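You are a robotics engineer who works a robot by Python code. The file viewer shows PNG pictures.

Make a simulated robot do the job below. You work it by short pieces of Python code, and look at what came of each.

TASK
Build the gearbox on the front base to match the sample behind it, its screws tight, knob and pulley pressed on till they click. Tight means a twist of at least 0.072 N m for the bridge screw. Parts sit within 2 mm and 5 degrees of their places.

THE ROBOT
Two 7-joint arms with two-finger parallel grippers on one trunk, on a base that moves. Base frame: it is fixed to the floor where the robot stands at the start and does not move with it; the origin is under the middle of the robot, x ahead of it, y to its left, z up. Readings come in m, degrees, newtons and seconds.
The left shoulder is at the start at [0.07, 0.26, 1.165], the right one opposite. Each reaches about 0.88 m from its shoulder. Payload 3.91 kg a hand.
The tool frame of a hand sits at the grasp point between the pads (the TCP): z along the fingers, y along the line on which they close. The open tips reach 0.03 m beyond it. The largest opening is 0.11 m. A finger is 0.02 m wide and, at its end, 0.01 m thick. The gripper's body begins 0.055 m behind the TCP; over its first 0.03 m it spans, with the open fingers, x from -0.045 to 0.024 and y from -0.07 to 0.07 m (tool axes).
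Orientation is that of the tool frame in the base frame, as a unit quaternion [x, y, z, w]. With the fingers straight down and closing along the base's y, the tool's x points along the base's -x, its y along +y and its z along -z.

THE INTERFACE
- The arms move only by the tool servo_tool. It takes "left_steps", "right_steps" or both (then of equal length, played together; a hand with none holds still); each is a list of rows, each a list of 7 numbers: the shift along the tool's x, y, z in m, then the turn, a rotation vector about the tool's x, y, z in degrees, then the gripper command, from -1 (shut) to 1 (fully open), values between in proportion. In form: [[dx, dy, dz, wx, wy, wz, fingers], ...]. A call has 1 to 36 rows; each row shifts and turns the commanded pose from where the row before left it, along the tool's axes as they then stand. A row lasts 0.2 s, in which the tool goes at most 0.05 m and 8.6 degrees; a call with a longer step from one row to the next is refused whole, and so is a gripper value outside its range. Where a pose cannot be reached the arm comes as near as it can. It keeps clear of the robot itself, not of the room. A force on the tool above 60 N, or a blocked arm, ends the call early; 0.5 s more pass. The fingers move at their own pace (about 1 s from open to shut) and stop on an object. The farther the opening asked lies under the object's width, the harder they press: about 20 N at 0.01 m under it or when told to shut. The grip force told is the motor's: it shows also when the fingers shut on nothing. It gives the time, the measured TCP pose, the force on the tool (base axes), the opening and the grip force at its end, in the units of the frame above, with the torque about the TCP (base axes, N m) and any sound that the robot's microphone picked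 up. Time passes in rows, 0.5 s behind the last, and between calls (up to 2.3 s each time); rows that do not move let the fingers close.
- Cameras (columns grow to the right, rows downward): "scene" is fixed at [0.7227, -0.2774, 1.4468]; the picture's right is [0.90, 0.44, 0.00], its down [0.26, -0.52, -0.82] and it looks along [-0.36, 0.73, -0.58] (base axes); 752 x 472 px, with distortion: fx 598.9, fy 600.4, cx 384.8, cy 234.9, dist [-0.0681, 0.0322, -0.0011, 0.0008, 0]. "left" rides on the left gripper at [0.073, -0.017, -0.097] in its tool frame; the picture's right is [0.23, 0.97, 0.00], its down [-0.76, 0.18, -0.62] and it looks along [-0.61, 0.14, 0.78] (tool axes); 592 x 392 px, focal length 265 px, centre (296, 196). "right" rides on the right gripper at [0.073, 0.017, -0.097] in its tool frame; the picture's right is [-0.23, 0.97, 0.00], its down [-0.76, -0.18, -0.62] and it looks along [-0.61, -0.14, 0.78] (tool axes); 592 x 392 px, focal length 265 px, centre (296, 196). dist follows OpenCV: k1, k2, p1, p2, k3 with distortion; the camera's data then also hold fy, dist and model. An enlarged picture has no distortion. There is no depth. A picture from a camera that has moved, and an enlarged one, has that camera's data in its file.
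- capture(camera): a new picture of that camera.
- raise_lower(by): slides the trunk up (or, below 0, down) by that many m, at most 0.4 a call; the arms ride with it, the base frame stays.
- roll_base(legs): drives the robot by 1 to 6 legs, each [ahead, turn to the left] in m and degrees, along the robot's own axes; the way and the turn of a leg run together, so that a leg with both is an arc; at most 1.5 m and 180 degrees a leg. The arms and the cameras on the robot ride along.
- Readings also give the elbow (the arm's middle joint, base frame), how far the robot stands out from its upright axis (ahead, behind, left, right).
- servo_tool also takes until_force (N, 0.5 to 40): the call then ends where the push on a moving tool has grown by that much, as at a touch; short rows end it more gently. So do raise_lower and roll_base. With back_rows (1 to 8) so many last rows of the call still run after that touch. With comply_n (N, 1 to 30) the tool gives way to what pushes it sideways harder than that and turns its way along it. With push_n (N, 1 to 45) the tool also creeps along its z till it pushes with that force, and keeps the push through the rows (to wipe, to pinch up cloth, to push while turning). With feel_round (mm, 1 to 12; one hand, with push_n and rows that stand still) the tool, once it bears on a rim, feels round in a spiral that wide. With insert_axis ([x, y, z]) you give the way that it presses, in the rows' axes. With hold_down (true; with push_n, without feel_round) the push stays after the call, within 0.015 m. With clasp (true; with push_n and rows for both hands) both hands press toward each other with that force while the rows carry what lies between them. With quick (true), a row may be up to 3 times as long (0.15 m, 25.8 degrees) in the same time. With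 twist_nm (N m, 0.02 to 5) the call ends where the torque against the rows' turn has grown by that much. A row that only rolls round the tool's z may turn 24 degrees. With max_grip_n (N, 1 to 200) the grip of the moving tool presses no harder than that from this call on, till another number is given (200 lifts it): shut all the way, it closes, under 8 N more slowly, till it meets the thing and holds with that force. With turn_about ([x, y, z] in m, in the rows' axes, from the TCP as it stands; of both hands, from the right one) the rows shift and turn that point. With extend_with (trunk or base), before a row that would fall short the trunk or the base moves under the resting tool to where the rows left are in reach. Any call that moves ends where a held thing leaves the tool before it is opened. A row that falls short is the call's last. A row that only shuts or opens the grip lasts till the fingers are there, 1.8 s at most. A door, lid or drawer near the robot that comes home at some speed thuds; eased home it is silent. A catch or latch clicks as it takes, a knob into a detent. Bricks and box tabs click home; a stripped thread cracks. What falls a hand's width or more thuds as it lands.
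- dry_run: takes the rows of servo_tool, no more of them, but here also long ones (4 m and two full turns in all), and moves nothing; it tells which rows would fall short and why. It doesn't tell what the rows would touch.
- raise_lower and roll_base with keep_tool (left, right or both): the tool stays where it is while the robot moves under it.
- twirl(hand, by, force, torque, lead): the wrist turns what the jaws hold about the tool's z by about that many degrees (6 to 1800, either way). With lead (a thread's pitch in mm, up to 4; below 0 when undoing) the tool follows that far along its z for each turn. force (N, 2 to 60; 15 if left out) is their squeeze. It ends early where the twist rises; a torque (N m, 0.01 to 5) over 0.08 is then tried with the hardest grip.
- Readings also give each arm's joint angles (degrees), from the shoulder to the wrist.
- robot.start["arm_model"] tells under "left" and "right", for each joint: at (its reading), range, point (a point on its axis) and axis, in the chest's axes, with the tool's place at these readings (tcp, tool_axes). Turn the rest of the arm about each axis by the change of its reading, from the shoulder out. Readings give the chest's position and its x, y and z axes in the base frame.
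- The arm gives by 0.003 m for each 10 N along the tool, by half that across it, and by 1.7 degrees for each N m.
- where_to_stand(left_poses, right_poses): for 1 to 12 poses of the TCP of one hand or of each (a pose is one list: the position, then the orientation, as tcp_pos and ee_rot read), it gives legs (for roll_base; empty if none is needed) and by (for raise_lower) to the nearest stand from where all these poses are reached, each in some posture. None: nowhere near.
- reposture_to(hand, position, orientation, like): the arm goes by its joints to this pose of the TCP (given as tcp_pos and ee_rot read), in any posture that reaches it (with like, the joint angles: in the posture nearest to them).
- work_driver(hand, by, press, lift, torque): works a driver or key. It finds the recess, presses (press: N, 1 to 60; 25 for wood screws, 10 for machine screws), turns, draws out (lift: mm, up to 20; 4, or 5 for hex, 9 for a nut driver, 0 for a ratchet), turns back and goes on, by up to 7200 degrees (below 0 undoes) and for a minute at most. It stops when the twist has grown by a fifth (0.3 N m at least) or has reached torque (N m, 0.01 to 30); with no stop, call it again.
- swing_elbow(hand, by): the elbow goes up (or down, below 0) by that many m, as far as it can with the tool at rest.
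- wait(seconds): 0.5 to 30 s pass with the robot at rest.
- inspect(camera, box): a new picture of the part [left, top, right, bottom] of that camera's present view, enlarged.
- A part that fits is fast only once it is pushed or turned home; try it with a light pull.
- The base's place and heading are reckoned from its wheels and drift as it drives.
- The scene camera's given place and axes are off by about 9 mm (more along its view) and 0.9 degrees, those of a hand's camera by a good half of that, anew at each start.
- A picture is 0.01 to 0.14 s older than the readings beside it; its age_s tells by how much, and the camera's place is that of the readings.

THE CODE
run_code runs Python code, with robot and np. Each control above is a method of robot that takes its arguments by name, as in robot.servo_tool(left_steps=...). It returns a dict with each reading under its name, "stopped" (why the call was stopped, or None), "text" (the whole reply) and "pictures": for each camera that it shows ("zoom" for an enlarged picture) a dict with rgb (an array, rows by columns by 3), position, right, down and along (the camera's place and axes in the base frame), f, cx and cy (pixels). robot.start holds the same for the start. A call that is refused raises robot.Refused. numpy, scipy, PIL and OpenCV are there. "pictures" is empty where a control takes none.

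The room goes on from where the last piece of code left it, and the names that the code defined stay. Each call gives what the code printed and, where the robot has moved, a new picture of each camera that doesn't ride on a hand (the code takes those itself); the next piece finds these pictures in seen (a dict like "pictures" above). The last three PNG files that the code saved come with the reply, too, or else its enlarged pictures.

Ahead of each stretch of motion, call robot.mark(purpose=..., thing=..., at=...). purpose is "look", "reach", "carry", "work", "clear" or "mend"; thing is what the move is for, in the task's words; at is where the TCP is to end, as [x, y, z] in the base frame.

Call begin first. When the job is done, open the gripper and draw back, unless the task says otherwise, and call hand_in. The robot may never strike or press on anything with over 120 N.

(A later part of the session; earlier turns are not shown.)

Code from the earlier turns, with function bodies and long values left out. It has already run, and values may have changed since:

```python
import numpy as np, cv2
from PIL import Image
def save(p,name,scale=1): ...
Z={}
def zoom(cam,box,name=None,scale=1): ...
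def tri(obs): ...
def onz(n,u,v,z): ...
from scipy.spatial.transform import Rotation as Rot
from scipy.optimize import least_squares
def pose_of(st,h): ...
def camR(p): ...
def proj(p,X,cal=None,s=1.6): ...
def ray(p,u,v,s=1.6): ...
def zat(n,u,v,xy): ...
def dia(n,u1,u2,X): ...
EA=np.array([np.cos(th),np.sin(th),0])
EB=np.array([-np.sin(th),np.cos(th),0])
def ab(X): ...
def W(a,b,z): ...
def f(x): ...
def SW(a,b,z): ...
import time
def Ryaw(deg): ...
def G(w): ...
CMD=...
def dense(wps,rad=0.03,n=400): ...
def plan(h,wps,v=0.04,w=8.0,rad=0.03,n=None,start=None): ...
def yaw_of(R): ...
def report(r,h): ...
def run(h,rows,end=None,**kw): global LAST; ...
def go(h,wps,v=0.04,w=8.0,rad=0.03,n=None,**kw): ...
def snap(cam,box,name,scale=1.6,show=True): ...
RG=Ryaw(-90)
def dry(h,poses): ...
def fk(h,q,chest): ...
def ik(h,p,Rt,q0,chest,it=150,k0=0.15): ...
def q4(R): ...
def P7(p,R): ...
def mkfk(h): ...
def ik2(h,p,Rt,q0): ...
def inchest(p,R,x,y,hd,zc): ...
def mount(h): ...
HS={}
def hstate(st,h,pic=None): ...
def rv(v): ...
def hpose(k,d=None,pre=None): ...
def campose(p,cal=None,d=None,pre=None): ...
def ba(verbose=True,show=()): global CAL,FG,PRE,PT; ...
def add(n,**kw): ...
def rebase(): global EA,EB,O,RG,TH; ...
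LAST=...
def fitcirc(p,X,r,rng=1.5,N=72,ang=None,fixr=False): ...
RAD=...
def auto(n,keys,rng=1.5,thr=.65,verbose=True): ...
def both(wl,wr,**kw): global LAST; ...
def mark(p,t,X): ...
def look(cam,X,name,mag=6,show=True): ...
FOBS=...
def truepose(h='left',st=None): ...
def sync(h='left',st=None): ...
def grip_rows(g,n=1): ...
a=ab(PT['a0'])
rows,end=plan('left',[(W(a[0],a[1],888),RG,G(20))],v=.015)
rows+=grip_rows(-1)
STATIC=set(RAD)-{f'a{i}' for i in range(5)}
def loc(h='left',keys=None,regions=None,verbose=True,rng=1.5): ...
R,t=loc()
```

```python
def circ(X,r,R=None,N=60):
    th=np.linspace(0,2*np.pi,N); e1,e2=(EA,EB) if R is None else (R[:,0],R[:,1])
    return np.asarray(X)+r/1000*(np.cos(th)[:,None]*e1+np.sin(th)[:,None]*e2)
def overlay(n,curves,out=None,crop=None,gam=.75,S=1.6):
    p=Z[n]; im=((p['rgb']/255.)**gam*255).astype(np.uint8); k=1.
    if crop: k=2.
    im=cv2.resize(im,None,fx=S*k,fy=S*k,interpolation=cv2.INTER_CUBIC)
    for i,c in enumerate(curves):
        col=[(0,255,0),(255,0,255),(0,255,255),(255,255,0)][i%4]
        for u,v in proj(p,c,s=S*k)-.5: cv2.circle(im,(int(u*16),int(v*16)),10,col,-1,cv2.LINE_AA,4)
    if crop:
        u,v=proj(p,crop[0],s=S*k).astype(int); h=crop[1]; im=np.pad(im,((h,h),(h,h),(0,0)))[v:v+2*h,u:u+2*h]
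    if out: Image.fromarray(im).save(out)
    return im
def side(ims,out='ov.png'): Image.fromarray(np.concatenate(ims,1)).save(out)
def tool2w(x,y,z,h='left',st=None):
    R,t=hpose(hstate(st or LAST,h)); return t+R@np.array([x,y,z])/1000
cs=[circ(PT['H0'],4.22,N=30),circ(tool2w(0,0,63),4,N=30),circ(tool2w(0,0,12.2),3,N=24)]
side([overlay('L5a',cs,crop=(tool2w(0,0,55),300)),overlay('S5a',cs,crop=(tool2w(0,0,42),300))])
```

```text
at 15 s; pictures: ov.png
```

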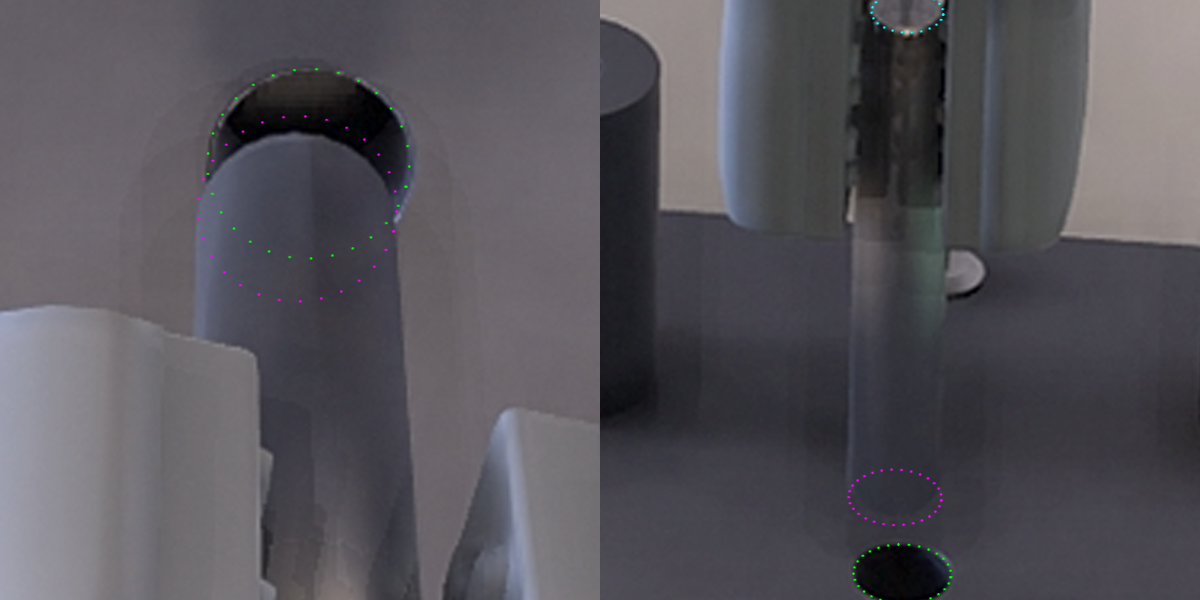

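```python
def aim(X,ptool,Rt=None):
    Rt=RG if Rt is None else Rt
    return np.asarray(X)-Rt@np.array(ptool)/1000
def resync(h='left',r=None):
    r=r or LAST; t,R=pose_of(r,h); CMD[h]=[t,R,CMD[h][2]]
sync()
r1,e1=plan('left',[(aim(W(0,78,835.5),(-.2,0,63)),RG)],n=2)
r2,e2=plan('left',[(aim(W(0,78,820.5),(-.2,0,63)),RG)],n=9,start=e1)
r=run('left',r1+r2,e2,until_force=8)
look('left',W(0,78,845),'L6a',mag=4); look('scene',W(0,78,848),'S6a')
R,t=loc()
```

```text
t=17.6 left ab=[  0.9  77.4 887.3] cmd=[ -0.   78.2 883.5] rot err(a,b,z)=[0.41 0.01 0.01] F(a,b,z)=[-0.1  0.4  0.4] T=[0.0, 0.01, -0.01] w=6.7 gf=19.6 stop=stopped in row 11 (left hand): the force on the tool changed by as much as was asked; the commanded pose now lies on the row's line, as far along as the tool got q=[110.5, 51.8, -123.8, 131.7, -69.2, -1.9, 79.0]
   > left joints allow a turn about the tool's z of: [250.0, -90.0]
   > stopped in row 11 (left hand): the force on the tool changed by as much as was asked; the commanded pose now lies on the row's line, as far along as the tool got
loc {'PLf': 0.02, 'PLb': 0.1, 'red': 0.09, 'bLf': 0.03, 'b0': 0.02, 'b1': 0.04} d [-0.5  -0.73 -0.21] [ 0.03  0.04 -0.05]
true [  0.3   76.73 886.77] - cmd [ 0.3  -1.47  3.27] rot [ 0.46  0.05 -0.07]
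at 18 s; pictures: scene, L6a.png, S6a.png
```

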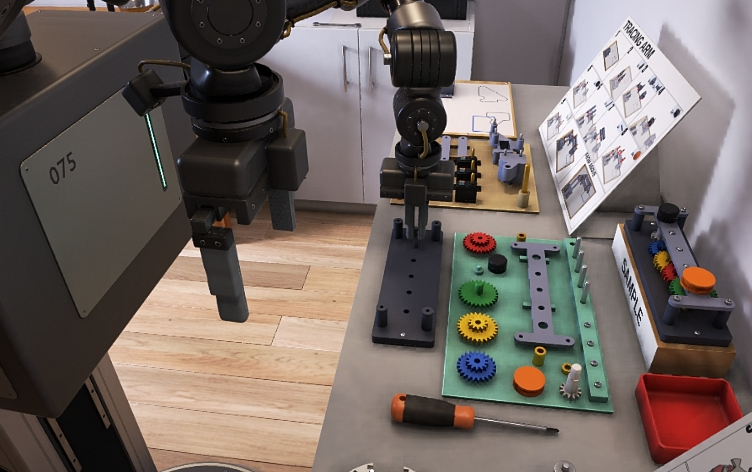

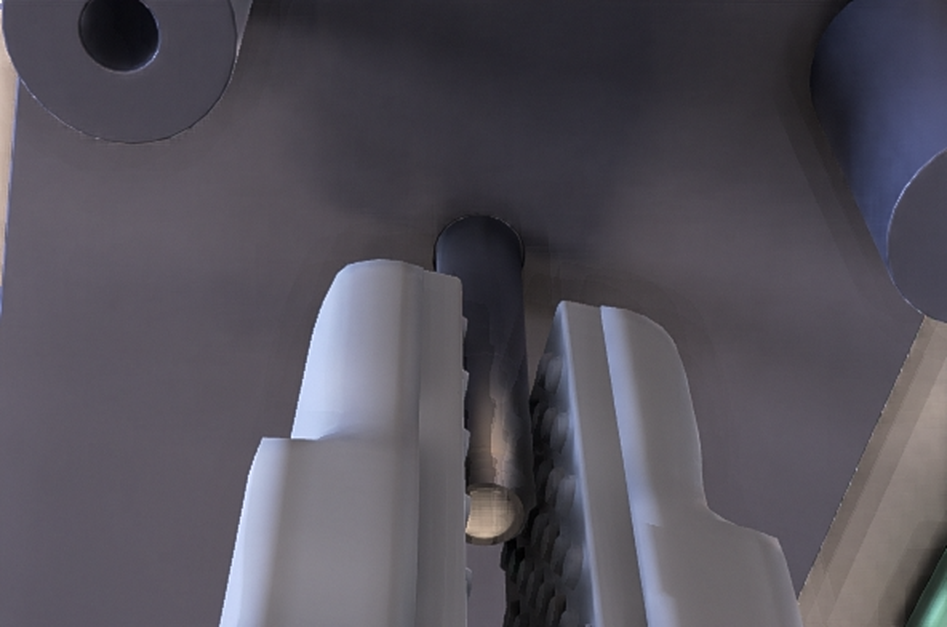

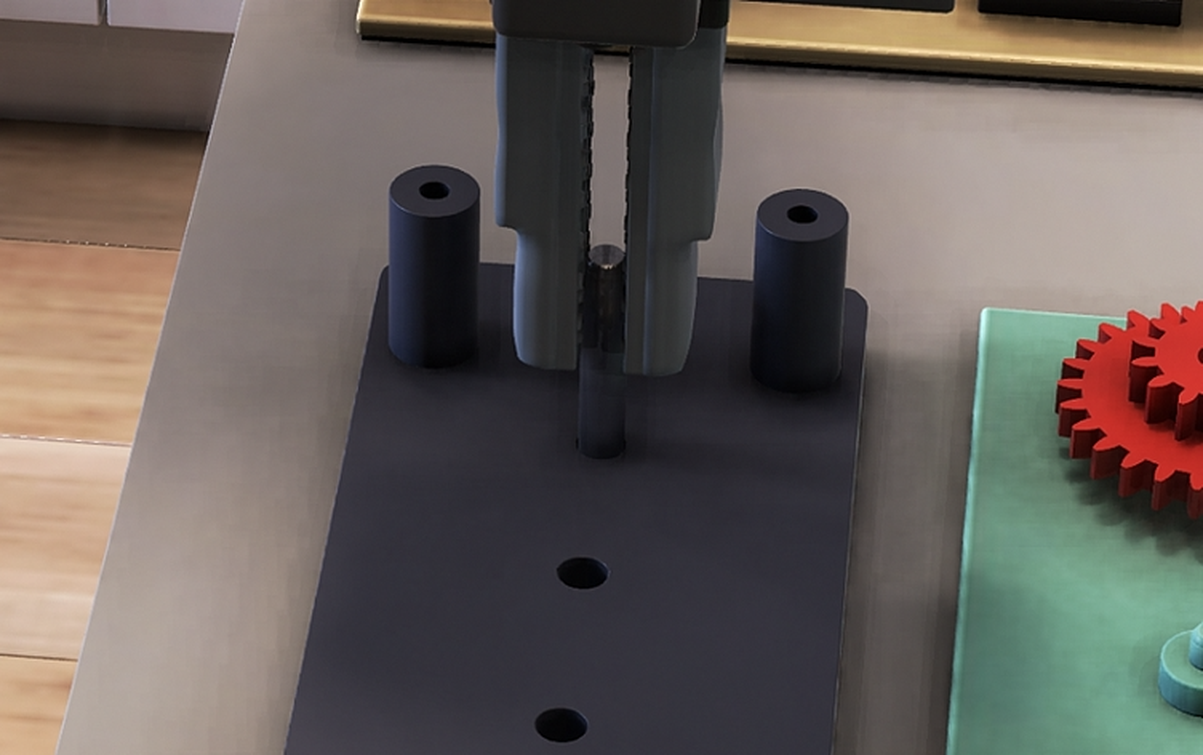

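```python
def release(h,w):
    CMD[h][2]=G(w); return grip_rows(G(w))
def next_axle(i,ff=(0,0,0)):
    sync(); c=ab(CMD['left'][0]); a=ab(PT[f'a{i}'])+ff
    mark('clear','axle',W(c[0],c[1],925))
    rows=release('left',22); 
    run('left',rows)
    mark('reach','axle',W(a[0],a[1],888))
    rows,end=plan('left',[(W(c[0],c[1],935),RG,G(22)),(W(a[0],a[1],935),RG,G(22)),(W(a[0],a[1],888+ff[2]),RG,G(22))],rad=.02)
    rows+=grip_rows(-1); end[2]=-1.
    run('left',rows,end); R,t=loc(); pt=R.T@(PT[f'a{i}']-t)*1000; print('axle in tool',pt.round(2)); return pt
pt=next_axle(1,(-.4,.3,0))
look('left',PT['a1']-[0,0,.015],'L7a',mag=3); look('scene',W(0,78,855),'S7a')
```

```text
t=18.1 left ab=[  1.1  77.5 887.2] cmd=[  0.3  76.7 886.8] rot err(a,b,z)=[-0.05 -0.03  0.08] F(a,b,z)=[-0.6 -0.4 -0.8] T=[-0.02, -0.04, -0.01] w=21.7 gf=0.0 stop=None q=[110.5, 51.8, -123.8, 131.6, -69.2, -1.9, 79.0]
   > left_mean force: [-0.69, 0.34, 0.24]
   > right_mean force: [0.2, -0.1, 0.02]
   > left joints allow a turn about the tool's z of: [250.0, -90.0]
t=21.3 left ab=[261.   75.8 886.5] cmd=[258.9  75.7 888. ] rot err(a,b,z)=[-0.23  0.12 -0.15] F(a,b,z)=[-0.9 -1.1  1.3] T=[-0.07, 0.06, 0.0] w=6.8 gf=19.6 stop=None q=[101.7, 24.7, -128.5, 59.3, -65.4, 26.0, 39.8]
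   > left joints allow a turn about the tool's z of: [220.0, -140.0]
loc {'bLb': 0.03, 'bLf': 0.01, 'b0': 0.02, 'b1': 0.01, 'b2': 0.01} d [-0.23  0.42  0.06] [0.01 0.02 0.02]
true [260.23  74.74 886.24] - cmd [ 1.35 -0.94 -1.76] rot [-0.21  0.12 -0.09]
axle in tool [ 0.68 -0.93 10.15]
at 21 s; pictures: scene, L7a.png, S7a.png
```

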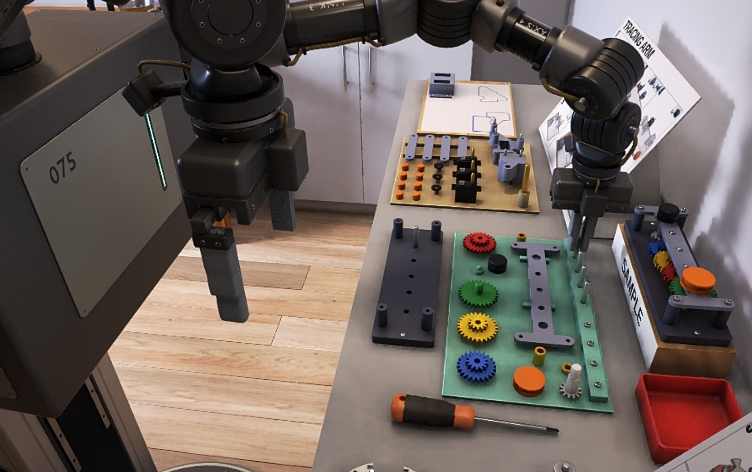

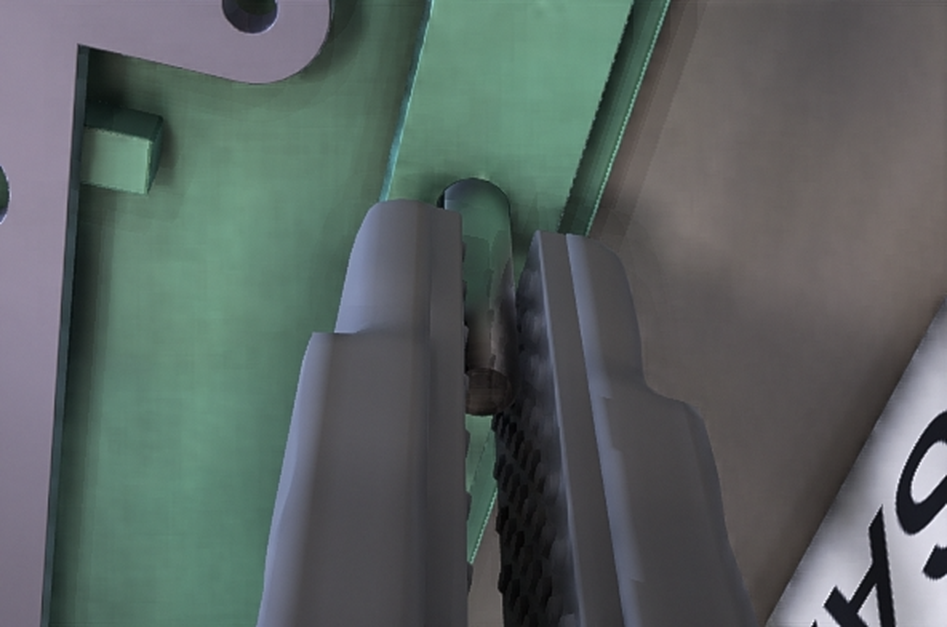

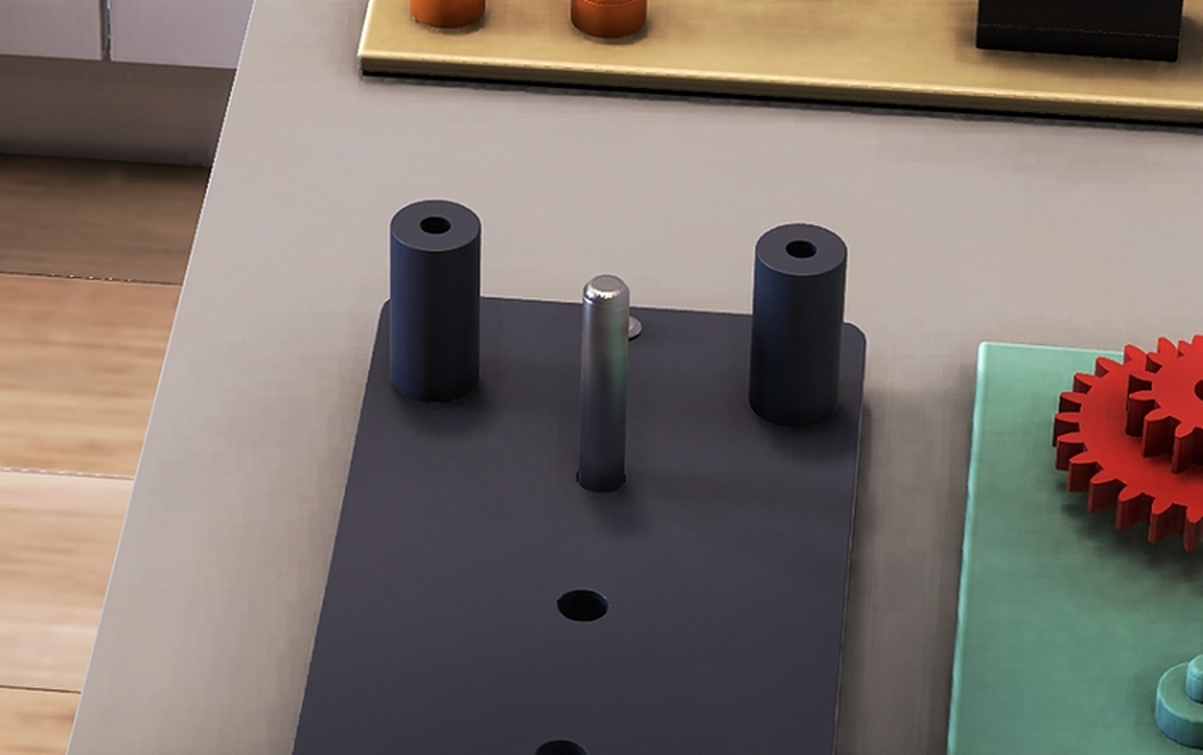

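```python
HB=[78,42,2,-36,-78]
def carry_axle(i,pt,ff=(1.1,-1.0,-1.0)):
    global PB
    sync(); c=ab(CMD['left'][0]); PB=np.array([pt[0],0,pt[2]+50.8]); tgt=ab(aim(W(0,HB[i],838),PB))+ff
    mark('carry','axle',aim(W(0,HB[i],823.6),PB))
    go('left',[(W(c[0],c[1],950),RG),(W(tgt[0],tgt[1],950),RG),(W(*tgt),RG)],rad=.025)
    R,t=loc(); B=tool2w(*PB); print('bottom',ab(B).round(2))
    look('left',W(0,HB[i],842),'La',mag=5,show=False); look('scene',W(0,HB[i],848),'Sa',show=False)
    cs=[circ(PT[f'H{i}'],4.22,N=30),circ(tool2w(PB[0],0,PB[2]-1),4,N=30),circ(tool2w(pt[0],0,pt[2]),3,N=24)]
    side([overlay('La',cs,crop=(tool2w(0,0,52),300)),overlay('Sa',cs,crop=(tool2w(0,0,42),300))])
carry_axle(1,pt)
```

```text
t=24.0 left ab=[  0.8  39.8 898.3] cmd=[  1.1  40.3 898. ] rot err(a,b,z)=[0.   0.   0.42] F(a,b,z)=[-0.2 -0.3 -0.7] T=[0.0, 0.03, 0.02] w=6.7 gf=19.6 stop=None q=[109.7, 46.6, -119.3, 133.3, -70.1, 0.0, 86.8]
   > left joints allow a turn about the tool's z of: [250.0, -80.0]
loc {'PLb': 0.04, 'H0': 0.01, 'red': 0.04} d [-0.46  0.33  0.34] [ 0.03 -0.03  0.03]
true [  0.75  39.87 898.6 ] - cmd [-0.35 -0.46  0.65] rot [ 0.01 -0.04  0.46]
bottom [  0.8   40.55 837.65]
at 24 s; pictures: scene, ov.png
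```

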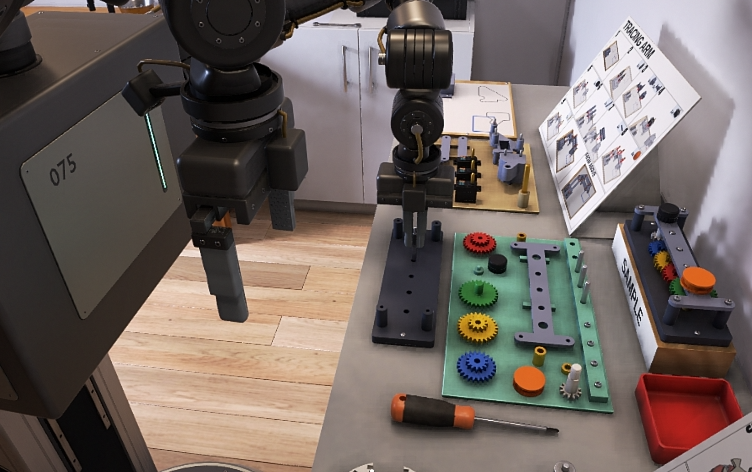

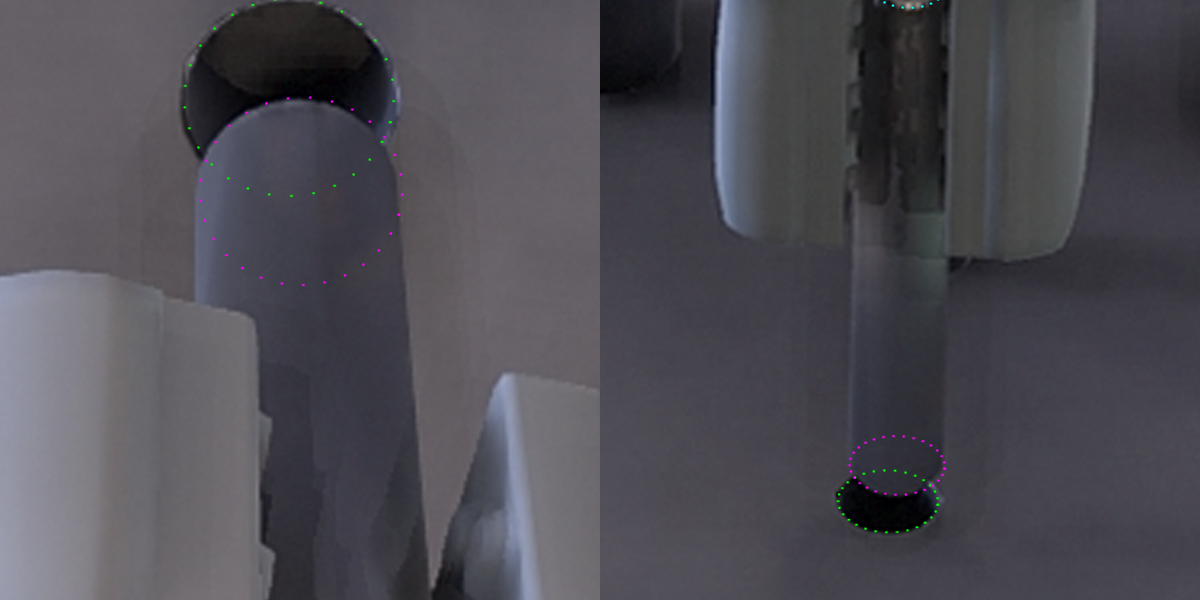

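```python
def insert_axle(i,dx=(0,0,0)):
    sync(); P_=PB+dx
    r1,e1=plan('left',[(aim(W(0,HB[i],835.0),P_),RG)],n=2)
    r2,e2=plan('left',[(aim(W(0,HB[i],821.5),P_),RG)],n=8,start=e1)
    r=run('left',r1+r2,e2,until_force=6); R,t=loc(); B=ab(tool2w(*P_)); print('bottom',B.round(2)); return B[2]<824.6
ok=insert_axle(1,(-.1,-.1,0))
if ok:
    pt=next_axle(2,(-.7,.5,.5)); carry_axle(2,pt,ff=(.5,-.3,-.7))
```

```text
t=26.7 left ab=[  0.6  41.9 884.8] cmd=[  0.1  41.4 882.5] rot err(a,b,z)=[-0.23  0.12  0.01] F(a,b,z)=[-0.2 -1.6  0.5] T=[-0.03, -0.03, 0.01] w=6.7 gf=20.1 stop=stopped in row 10 (left hand): the force on the tool changed by as much as was asked; the commanded pose now lies on the row's line, as far along as the tool got q=[107.6, 46.9, -119.7, 132.6, -69.5, -2.2, 85.4]
   > left joints allow a turn about the tool's z of: [250.0, -80.0]
   > stopped in row 10 (left hand): the force on the tool changed by as much as was asked; the commanded pose now lies on the row's line, as far along as the tool got
loc {'PLb': 0.07, 'red': 0.12, 'b1': 0.01, 'b2': 0.06} d [-1.05  0.33  0.04] [ 0.08  0.05 -0.02]
true [  0.18  41.58 884.67] - cmd [0.08 0.15 2.22] rot [-0.13  0.11 -0.07]
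bottom [ -0.03  42.02 823.72]
t=27.3 left ab=[  0.5  43.  884.4] cmd=[  0.2  41.6 884.7] rot err(a,b,z)=[-0.1   0.01  0.08] F(a,b,z)=[ 0.1 -0.8 -0.5] T=[0.02, 0.0, -0.02] w=21.9 gf=0.1 stop=None q=[107.6, 47.1, -119.8, 132.6, -69.6, -2.2, 85.2]
   > left_mean force: [0.29, -0.36, 0.34]
   > right_mean force: [0.03, -0.45, -0.2]
   > left joints allow a turn about the tool's z of: [250.0, -80.0]
t=30.4 left ab=[259.6  40.  887.5] cmd=[258.4  39.9 888.5] rot err(a,b,z)=[-0.03 -0.16 -0.15] F(a,b,z)=[ 1.5 -0.1 -0.4] T=[0.07, -0.07, -0.01] w=6.6 gf=19.8 stop=None q=[101.2, 22.8, -124.9, 61.2, -67.3, 23.4, 43.0]
   > left joints allow a turn about the tool's z of: [230.0, -140.0]
loc {'b0': 0.01, 'b1': 0.0, 'b2': 0.05, 'b3': 0.07} d [-0.9   0.25 -0.45] [ 0.04  0.01 -0.05]
true [258.28  40.38 885.95] - cmd [-0.1   0.48 -2.55] rot [-0.07 -0.18 -0.18]
axle in tool [-0.96  0.77  9.87]
t=33.1 left ab=[  1.3   3.7 902.1] cmd=[  0.5   2.7 898. ] rot err(a,b,z)=[-0.03 -0.16 -0.15] F(a,b,z)=[-0.7  0.1 -0.5] T=[0.0, -0.01, -0.01] w=6.5 gf=19.9 stop=None q=[109.7, 40.0, -118.9, 133.7, -68.1, 0.1, 93.0]
   > left joints allow a turn about the tool's z of: [260.0, -70.0]
loc {'b1': 0.02, 'b2': 0.07, 'b3': 0.09} d [-0.11 -0.25 -0.6 ] [ 0.01  0.07 -0.03]
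true [  0.76   3.36 900.77] - cmd [0.26 0.7  2.8 ] rot [-0.07 -0.05 -0.21]
bottom [  0.81   2.33 840.1 ]
at 33 s; pictures: scene, ov.png
```

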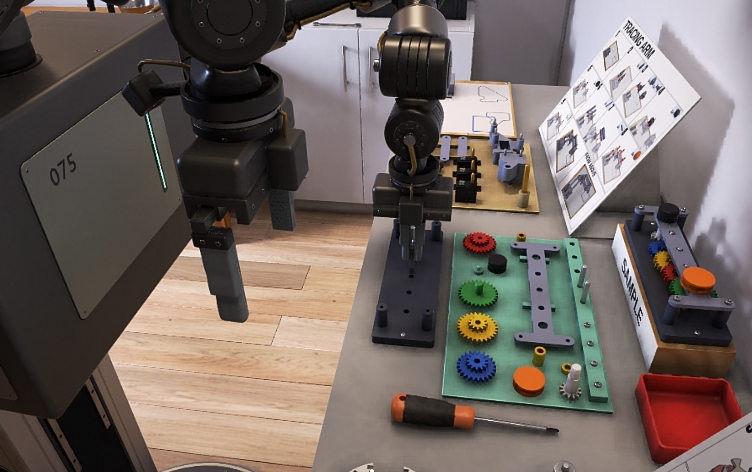

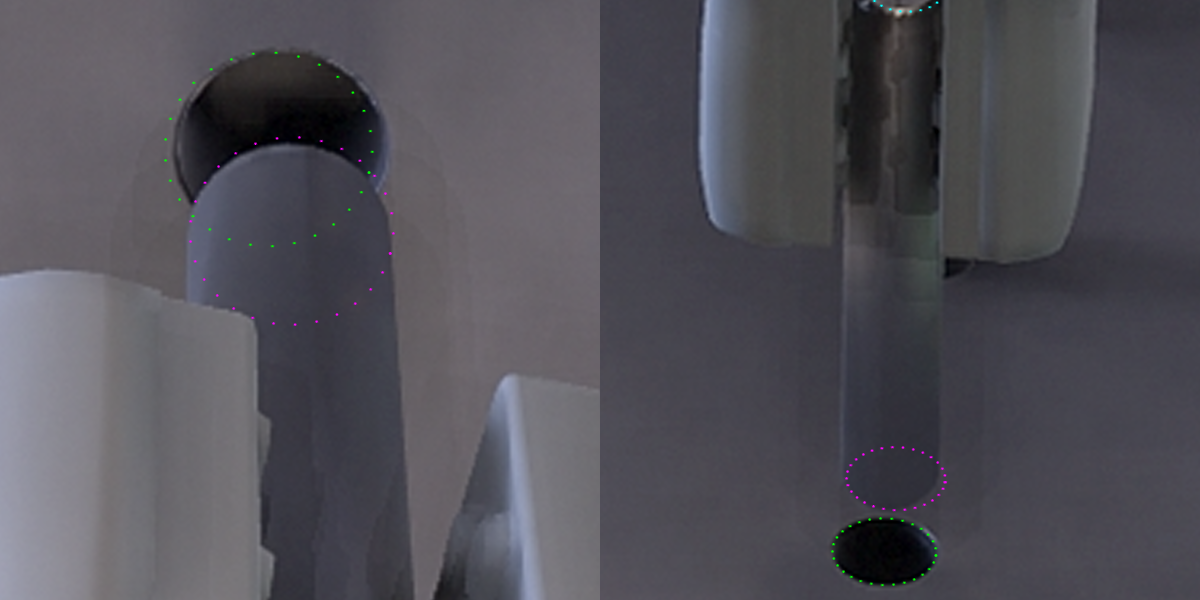

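```python
def refine(n,X,r,ang=(15,165),h='left',rng=1.0):
    """shift the hand's pose estimate so that a partly seen circle at X fits"""
    f=fitcirc(Z[n],X,r,rng,ang=ang,fixr=True); d=f[0]-X; print('rim offset',(d@np.c_[EA,EB]*1000).round(2),'inl',round(f[2],2))
    if f[2]>.7: HS[Z[n]['k']]['d'][:3]-=d
refine('La',PT['H2'],4.25); print(ab(tool2w(*PB)))
ok=insert_axle(2,(-.25,-.1,0))
if ok:
    pt=next_axle(3,(-.3,.2,1.5)); carry_axle(3,pt,ff=(.3,-.3,-1)); refine('La',PT['H3'],4.25); print(ab(tool2w(*PB)))
```

```text
rim offset [0.49 0.09] inl 1.0
[  0.3185   2.2347 840.1017]
t=35.6 left ab=[  0.1   2.6 884.5] cmd=[  0.1   3.2 882.2] rot err(a,b,z)=[-0.16  0.03  0.26] F(a,b,z)=[0.4 0.1 0.8] T=[-0.02, -0.01, 0.01] w=6.5 gf=20.2 stop=stopped in row 10 (left hand): the force on the tool changed by as much as was asked; the commanded pose now lies on the row's line, as far along as the tool got q=[107.1, 39.8, -119.4, 132.8, -67.6, -2.4, 92.8]
   > left joints allow a turn about the tool's z of: [260.0, -80.0]
   > stopped in row 10 (left hand): the force on the tool changed by as much as was asked; the commanded pose now lies on the row's line, as far along as the tool got
loc {'b2': 0.02} d [0.2  0.89 0.28] [ 0.02 -0.03  0.06]
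true [  0.82   2.88 883.94] - cmd [ 0.72 -0.34  1.77] rot [-0.16 -0.02  0.35]
bottom [  0.76   1.49 823.27]
t=36.1 left ab=[  0.2   2.7 884.3] cmd=[  0.8   2.9 883.9] rot err(a,b,z)=[-0.09 -0.02 -0.08] F(a,b,z)=[-0.2 -0.3  0.1] T=[0.0, 0.02, -0.01] w=21.7 gf=0.2 stop=None q=[107.1, 39.8, -119.4, 132.8, -67.6, -2.4, 92.7]
   > left_mean force: [0.09, -0.12, 0.03]
   > right_mean force: [-0.64, 0.2, -0.07]
   > left joints allow a turn about the tool's z of: [260.0, -80.0]
t=39.2 left ab=[257.5   2.  888.9] cmd=[258.2   3.5 889.5] rot err(a,b,z)=[ 0.16 -0.03 -0.15] F(a,b,z)=[0.4 0.7 0.9] T=[0.03, 0.02, 0.0] w=6.7 gf=20.0 stop=None q=[101.7, 18.5, -125.8, 61.4, -66.5, 24.6, 47.6]
   > left joints allow a turn about the tool's z of: [230.0, -130.0]
loc {'b1': 0.02, 'b2': 0.07, 'b3': 0.06, 'b4': 0.04, 'yellow': 0.03} d [ 0.45 -0.36  0.09] [-0.    0.02 -0.01]
true [258.38   1.14 888.92] - cmd [ 0.21 -2.38 -0.58] rot [ 0.16  0.02 -0.2 ]
axle in tool [ 2.14  0.08 12.85]
t=41.9 left ab=[ -1.4 -37.2 901.8] cmd=[  0.3 -38.4 900.6] rot err(a,b,z)=[ 0.16 -0.03 -0.15] F(a,b,z)=[-0.8 -0.2 -1.3] T=[-0.04, 0.02, -0.02] w=6.6 gf=19.7 stop=None q=[107.3, 33.5, -114.7, 133.2, -69.6, 0.6, 99.8]
   > left joints allow a turn about the tool's z of: [270.0, -70.0]
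loc {'PRf': 0.06, 'yellow': 0.11, 'bRf': 0.04} d [-0.71  0.74  0.19] [0.   0.06 0.04]
true [ -1.72 -36.23 901.72] - cmd [-2.02  2.22  1.07] rot [ 0.23  0.07 -0.09]
bottom [ -1.79 -33.83 838.08]
rim offset [-0.03 -0.03] inl 0.86
[ -1.7617 -33.7967 838.0795]
at 42 s; pictures: scene, ov.png
```

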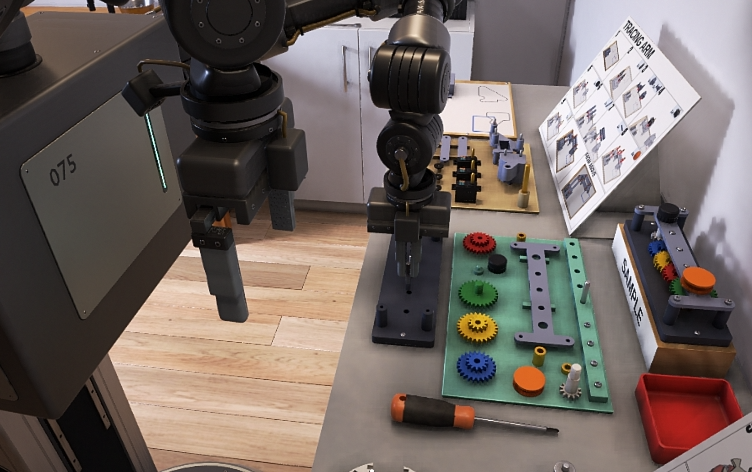

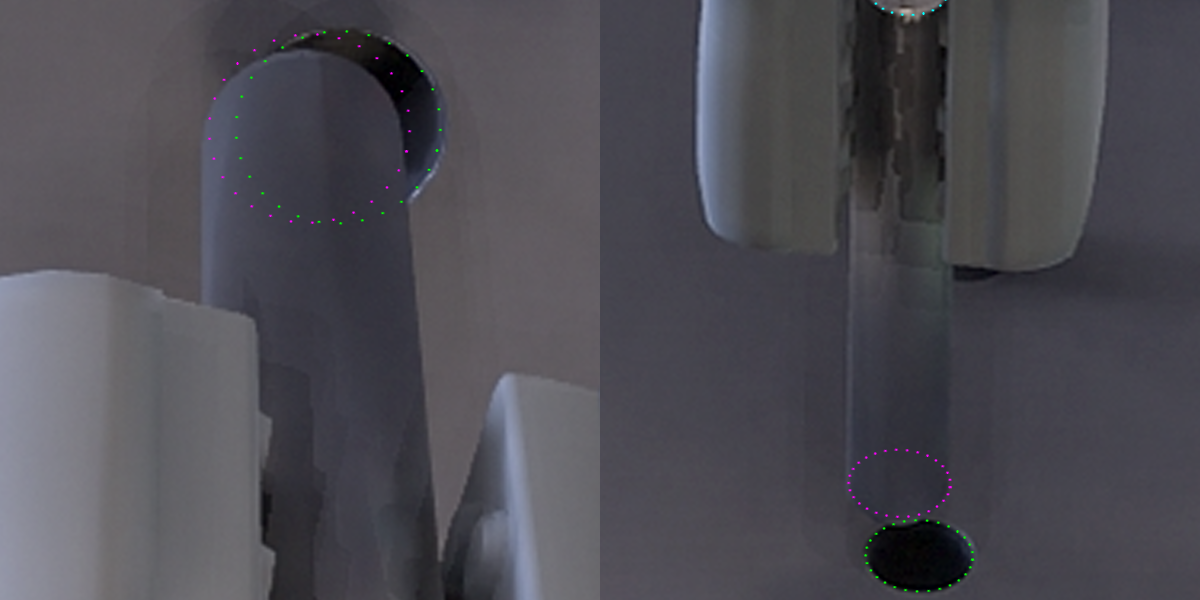

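```python
EH=[np.array(x) for x in [(.31,.13),(-.55,1.25),(-.25,-.22),(1.1,-1.16),(.75,-1.62),(.83,-1.47),(.73,-.99),(.5,-.38),(1.22,-.72),(1.43,-3.1)]]
def sync(h='left',st=None):
    R,t=hpose(hstate(st or LAST,h))
    if h=='left':
        d=(ab(t)-ab(CMD[h][0]))[:2]
        if np.abs(d).max()>1e-6 and np.abs(d).max()<5: EH.append(EH[-1]+d)
    CMD[h]=[t.copy(),R.copy(),CMD[h][2]]
def FF(z=0): return np.r_[EH[-1]-np.mean(EH[-10:],0),z]
ok=insert_axle(3,(-.8,-.2,0))
if ok:
    sync(); pt=next_axle(4,FF(1.)); sync(); carry_axle(4,pt,ff=FF(-1)); refine('La',PT['H4'],4.25); print(ab(tool2w(*PB)))
```

```text
t=44.6 left ab=[  1.8 -37.4 887.8] cmd=[  0.2 -37.3 885.1] rot err(a,b,z)=[-0.25 -0.04  0.33] F(a,b,z)=[-0.4 -0.4  0.3] T=[-0.03, 0.02, 0.0] w=6.6 gf=20.4 stop=stopped in row 10 (left hand): the force on the tool changed by as much as was asked; the commanded pose now lies on the row's line, as far along as the tool got q=[105.0, 33.5, -115.1, 132.0, -69.1, -1.6, 99.2]
   > left joints allow a turn about the tool's z of: [270.0, -70.0]
   > stopped in row 10 (left hand): the force on the tool changed by as much as was asked; the commanded pose now lies on the row's line, as far along as the tool got
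loc {'PRf': 0.08, 'yellow': 0.14, 'b3': 0.02, 'b4': 0.08} d [-1.15 -0.04  0.47] [-0.02  0.07 -0.03]
true [  0.63 -38.06 887.42] - cmd [ 0.43 -0.72  2.27] rot [-0.32  0.05  0.38]
bottom [  0.37 -37.08 823.77]
t=45.4 left ab=[  1.9 -37.3 887.7] cmd=[  0.6 -38.1 887.4] rot err(a,b,z)=[ 0.07 -0.09 -0.05] F(a,b,z)=[ 0.3 -0.2  0.3] T=[-0.03, -0.04, 0.0] w=21.7 gf=0.0 stop=None q=[105.0, 33.5, -115.1, 132.1, -69.1, -1.6, 99.2]
   > left_mean force: [-0.27, -0.04, 0.11]
   > right_mean force: [0.05, -0.3, 0.09]
   > left joints allow a turn about the tool's z of: [270.0, -70.0]
t=48.7 left ab=[257.2 -34.7 890.9] cmd=[257.2 -33.1 889. ] rot err(a,b,z)=[ 0.19  0.13 -0.15] F(a,b,z)=[-0.7  0.7  0. ] T=[0.02, 0.03, 0.02] w=6.9 gf=20.0 stop=None q=[100.8, 15.1, -123.7, 60.1, -68.0, 24.2, 49.7]
   > left joints allow a turn about the tool's z of: [230.0, -130.0]
loc {'b2': 0.09, 'b3': 0.05, 'b4': 0.04, 'bRb': 0.08, 'bRf': 0.04, 'yellow': 0.05} d [-0.27  0.37 -0.93] [ 0.04  0.05 -0.06]
true [257.62 -34.28 889.09] - cmd [ 0.4  -1.2   0.09] rot [ 0.19  0.21 -0.2 ]
axle in tool [ 1.52  0.33 13.01]
t=51.4 left ab=[ -0.4 -81.8 898.8] cmd=[ -0.3 -80.8 900.8] rot err(a,b,z)=[ 0.2  -0.28 -0.15] F(a,b,z)=[ 0.7 -0.1 -0.2] T=[0.02, -0.02, -0.05] w=6.9 gf=19.5 stop=None q=[106.5, 25.7, -113.9, 130.9, -68.2, 0.4, 105.4]
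   > left joints allow a turn about the tool's z of: [270.0, -60.0]
loc {'PRf': 0.1, 'yellow': 0.14, 'bRf': 0.07, 'b4': 0.07, 'bRb': 0.03} d [-0.41  0.79  0.82] [0.   0.05 0.01]
true [ -0.47 -80.95 898.8 ] - cmd [-0.13 -0.13 -2.01] rot [ 0.27 -0.31 -0.13]
bottom [ -0.12 -79.13 835.  ]
rim offset [ 0.2  -0.03] inl 0.96
[ -0.3152 -79.1    834.9982]
at 51 s; pictures: scene, ov.png
```

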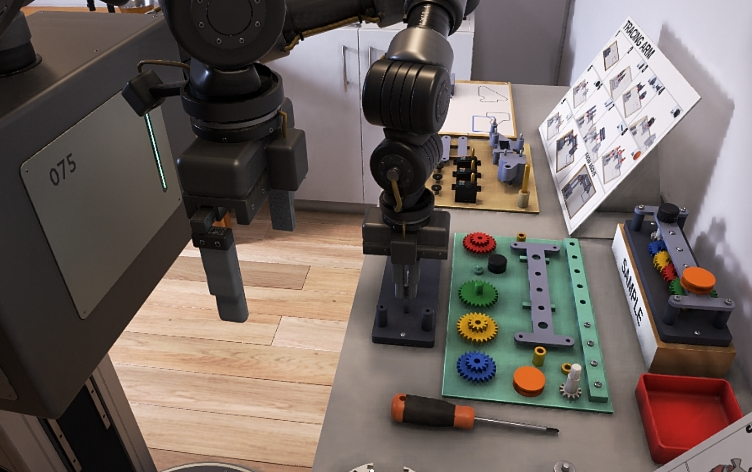

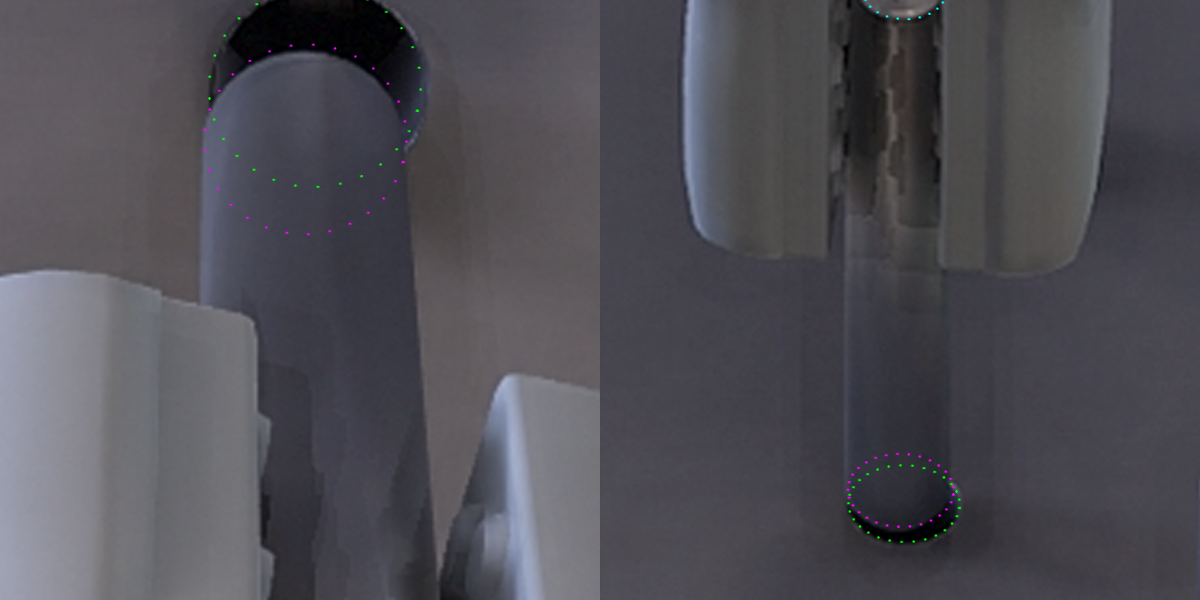

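```python
ok=insert_axle(4,(-.45,-.1,0))
if ok:
    sync(); c=ab(CMD['left'][0]); a=ab(PT['white'])+FF(0)
    mark('clear','axle',W(c[0],c[1],925)); run('left',release('left',22))
    mark('reach','white gear',W(a[0],a[1],889))
    go('left',[(W(c[0],c[1],940),RG,G(22)),(W(a[0],a[1],940),RG,G(28)),(W(a[0],a[1],912),RG,G(28))],rad=.02)
    R,t=loc()
    look('left',PT['white']-[0,0,.03],'L8a',mag=3); look('scene',W(0,40,860),'S8a'); look('scene',W(0,-50,860),'S8b')
```

```text
t=53.7 left ab=[ -0.4 -79.3 888. ] cmd=[  0.1 -79.1 885.3] rot err(a,b,z)=[-0.23  0.12 -0.15] F(a,b,z)=[0.7 0.3 4.9] T=[0.0, -0.02, 0.0] w=6.9 gf=19.7 stop=None q=[105.5, 26.0, -115.5, 130.1, -66.7, -0.9, 103.8]
   > left joints allow a turn about the tool's z of: [270.0, -60.0]
loc {'PRf': 0.04, 'yellow': 0.08, 'bRf': 0.06, 'b4': 0.1, 'bRb': 0.0} d [-0.1   0.59 -0.01] [ 0.01  0.01 -0.04]
true [  0.2  -78.85 887.8 ] - cmd [0.1  0.22 2.49] rot [-0.28  0.15 -0.19]
bottom [ -0.07 -78.1  823.99]
t=54.7 left ab=[ -0.1 -79.2 887.8] cmd=[  0.2 -78.9 887.8] rot err(a,b,z)=[-0.01  0.06  0.04] F(a,b,z)=[-1.1 -0.4 -0.6] T=[0.02, -0.03, 0.01] w=21.5 gf=0.1 stop=None q=[105.5, 26.1, -115.4, 130.1, -66.7, -0.8, 103.8]
   > left_mean force: [0.12, 0.27, 0.27]
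   > right_mean force: [0.57, 0.31, -0.01]
   > left joints allow a turn about the tool's z of: [270.0, -60.0]
t=57.4 left ab=[ 224.2 -197.3  909.1] cmd=[ 221.5 -197.7  912. ] rot err(a,b,z)=[0.25 0.04 0.26] F(a,b,z)=[ 0.2 -0.5  0. ] T=[-0.03, 0.0, -0.01] w=27.7 gf=0.1 stop=None q=[103.0, -1.8, -122.7, 60.1, -67.0, 27.3, 67.3]
   > left joints allow a turn about the tool's z of: [260.0, -110.0]
loc {'spL': 0.08, 'spS': 0.09, 'pulley': 0.01, 'blue': 0.05} d [-0.34 -0.2   0.45] [-0.02  0.09  0.06]
true [ 223.42 -198.14  909.42] - cmd [ 1.91 -0.4  -2.58] rot [0.25 0.11 0.37]
at 57 s; pictures: scene, L8a.png, S8a.png, S8b.png
```

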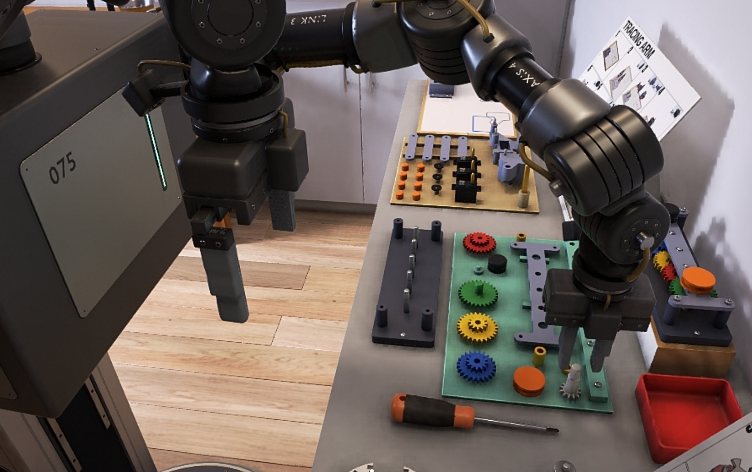

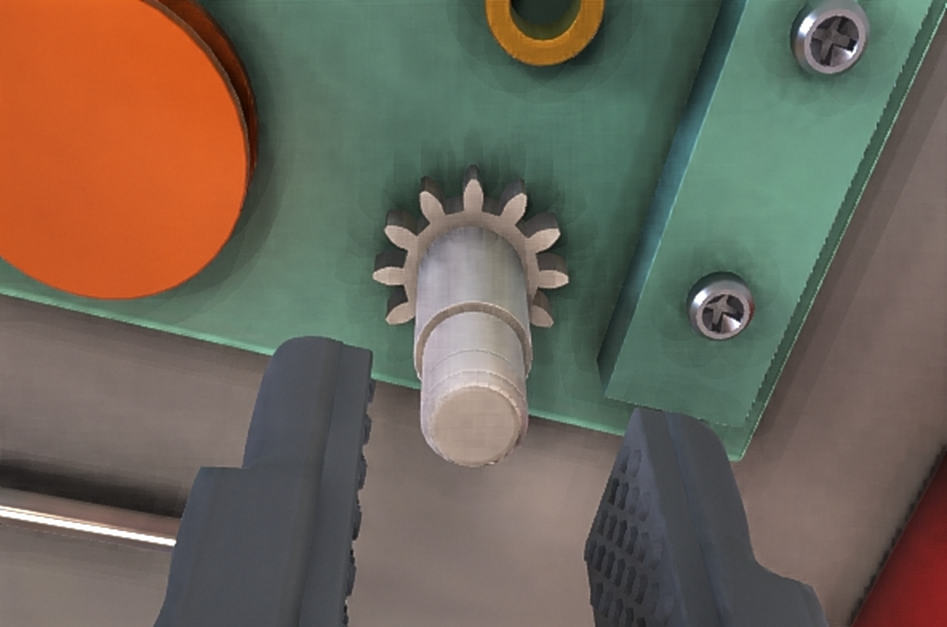

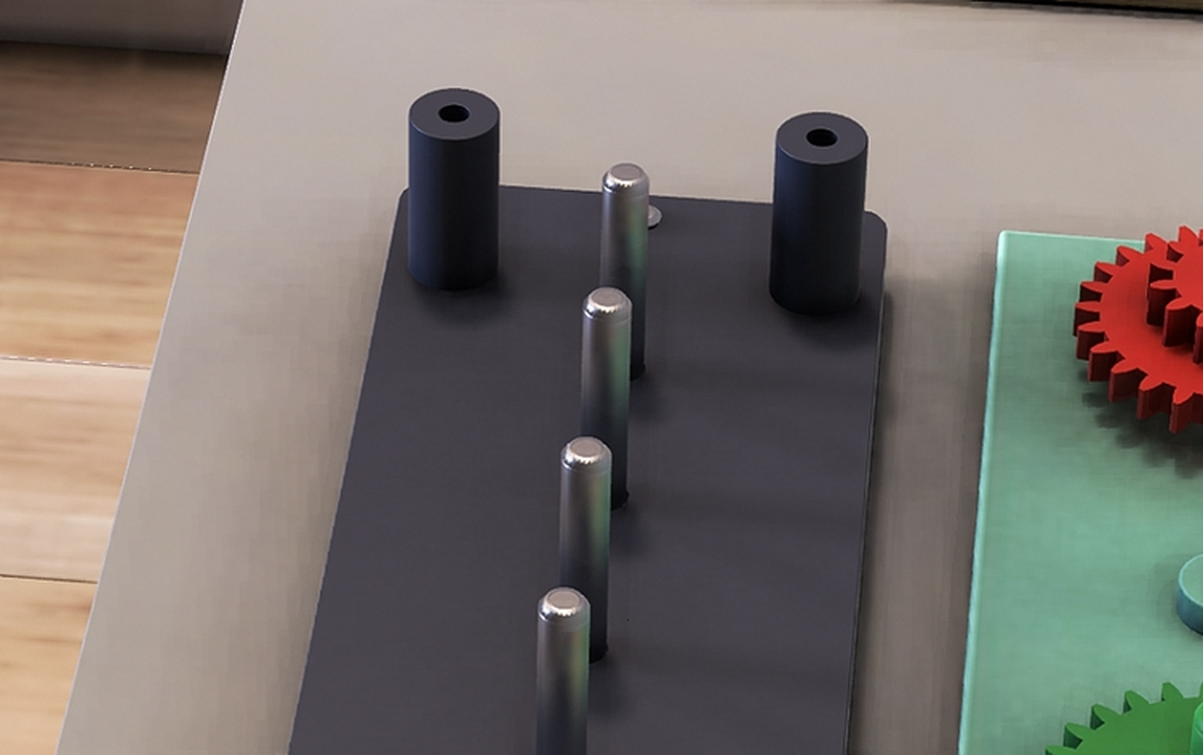

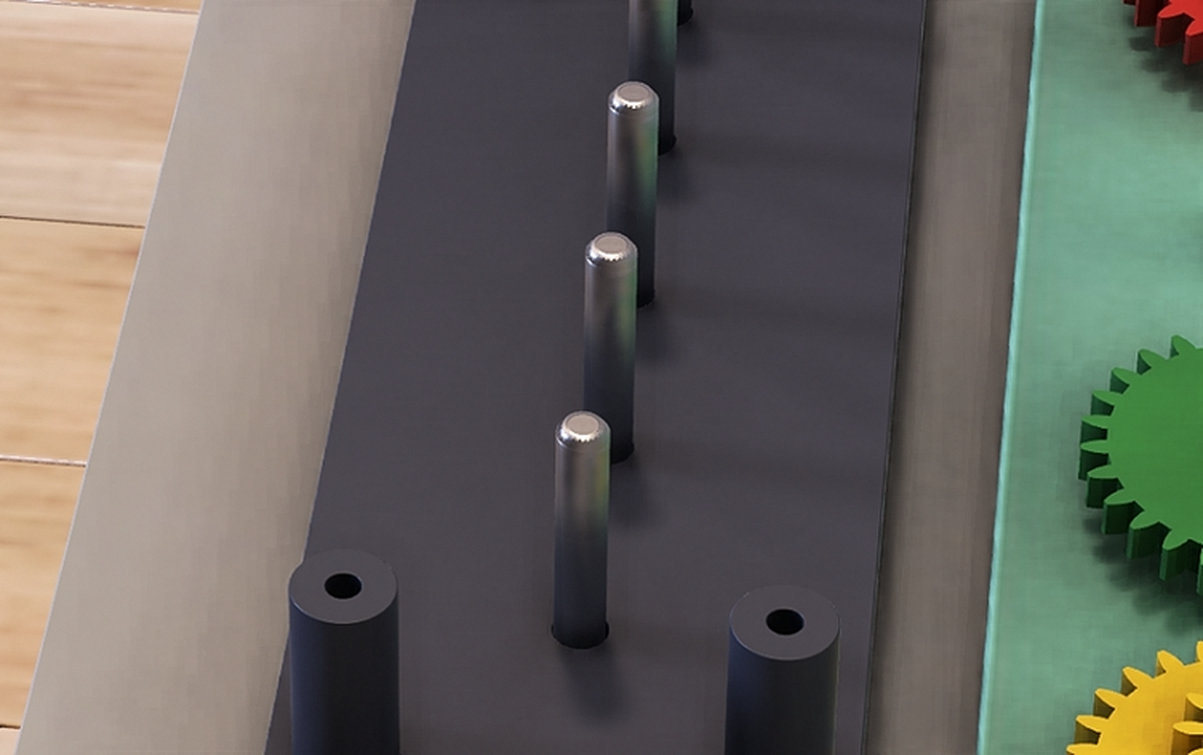

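```python
add('L8a',white=(474.7,423.7),sc2=(832.7,39.7),sc3=(722.7,312.7))
t0=time.time(); ba(show=['H0','H4','PLf','PLb','PRf','PRb','white','blue','yellow','red','green','spS','spM','spL','pulley','sc2','sc3']); print(time.time()-t0)
for n,uv in [('S8a',[(625.7,172.7),(607.7,296.7),(586.7,448.7),(564.7,599.7)]),('S8b',[(633.7,92.7),(611.7,244.7),(583.7,425.7)])]:
    print([ab(onz(n,u,v,.8746)).round(1) for u,v in uv])
def rect(n,X,half=32,res=.1):
    g=np.arange(-half,half,res)+res/2; A,B=np.meshgrid(g,-g); Pn=np.asarray(X)+(A[...,None]*EA+B[...,None]*EB)/1000; uv=(proj(Z[n],Pn,s=1)-.5).astype(np.float32)
    return cv2.remap(Z[n]['rgb'],uv[...,0],uv[...,1],cv2.INTER_CUBIC)
w=ab(PT['white']); y=ab(PT['yellow'])
side([rect('L8a',W(w[0],w[1],831.5),16,.05),rect('s6',W(y[0],y[1],839.2))])
```

```text
cost 59.2 FG [ 9.7519  0.9363 30.0057] PRE [ 2.0527 -2.5467] -0.4428776185702639
scene [-2.44 10.48  2.73] [-0.8  -0.18  0.53]
left [-3.16 -0.43  2.13] [-0.01  0.28 -0.03]
right [-2.83  1.7  -6.62] [-0.4   0.13  0.25]
(48.7, 'left') [ 0.05  0.29 -0.71] [ 0.03  0.01 -0.02]
(51.4, 'left') [0.06 0.42 0.58] [ 0.01 -0.01  0.02]
(53.7, 'left') [ 0.38  0.26 -0.18] [ 0.02 -0.04 -0.03]
(57.4, 'left') [ 0.04 -0.41  0.35] [-0.02  0.03  0.03]
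[('sc2', 'R1b', array([ 0.41, -0.08])), ('sc0', 'l2', array([-0.54,  0.04])), ('sc3', 'L2c', array([0.29, 0.44])), ('F', 'L3a', array([ 0.05, -0.51])), ('F', 'S3a', array([-0.05, -0.61]))]
H0 [  0.3  77.7 833.5]
H4 [  0.4 -78.3 833.5]
PLf [-31.7 103.6 866.6]
PLb [ 32.2 103.6 866.6]
PRf [ -31.4 -108.3  866.5]
PRb [  32.5 -108.3  866.6]
white [ 222.2 -197.1  874.9]
blue [ 102.4 -174.8  846.8]
yellow [ 103.2 -102.8  846.9]
red [106.   97.1 846.8]
green [104.  -30.8 857. ]
spS [ 222.4 -160.4  833.2]
spM [176.7 120.5 841.3]
spL [ 185.1 -149.9  849.3]
pulley [ 170.  -189.6  839.4]
sc2 [ 256.3 -154.7  840.8]
sc3 [ 256.  -190.7  840.8]
10.136204481124878
[array([  0.3,  78. , 874.6]), array([  0.4,  42.5, 874.6]), array([  0.6,   1.7, 874.6]), array([  0.7, -36.2, 874.6])]
[array([  0.5,   1.8, 874.6]), array([  0.6, -36.3, 874.6]), array([  0.4, -78.5, 874.6])]
at 57 s; pictures: ov.png
```

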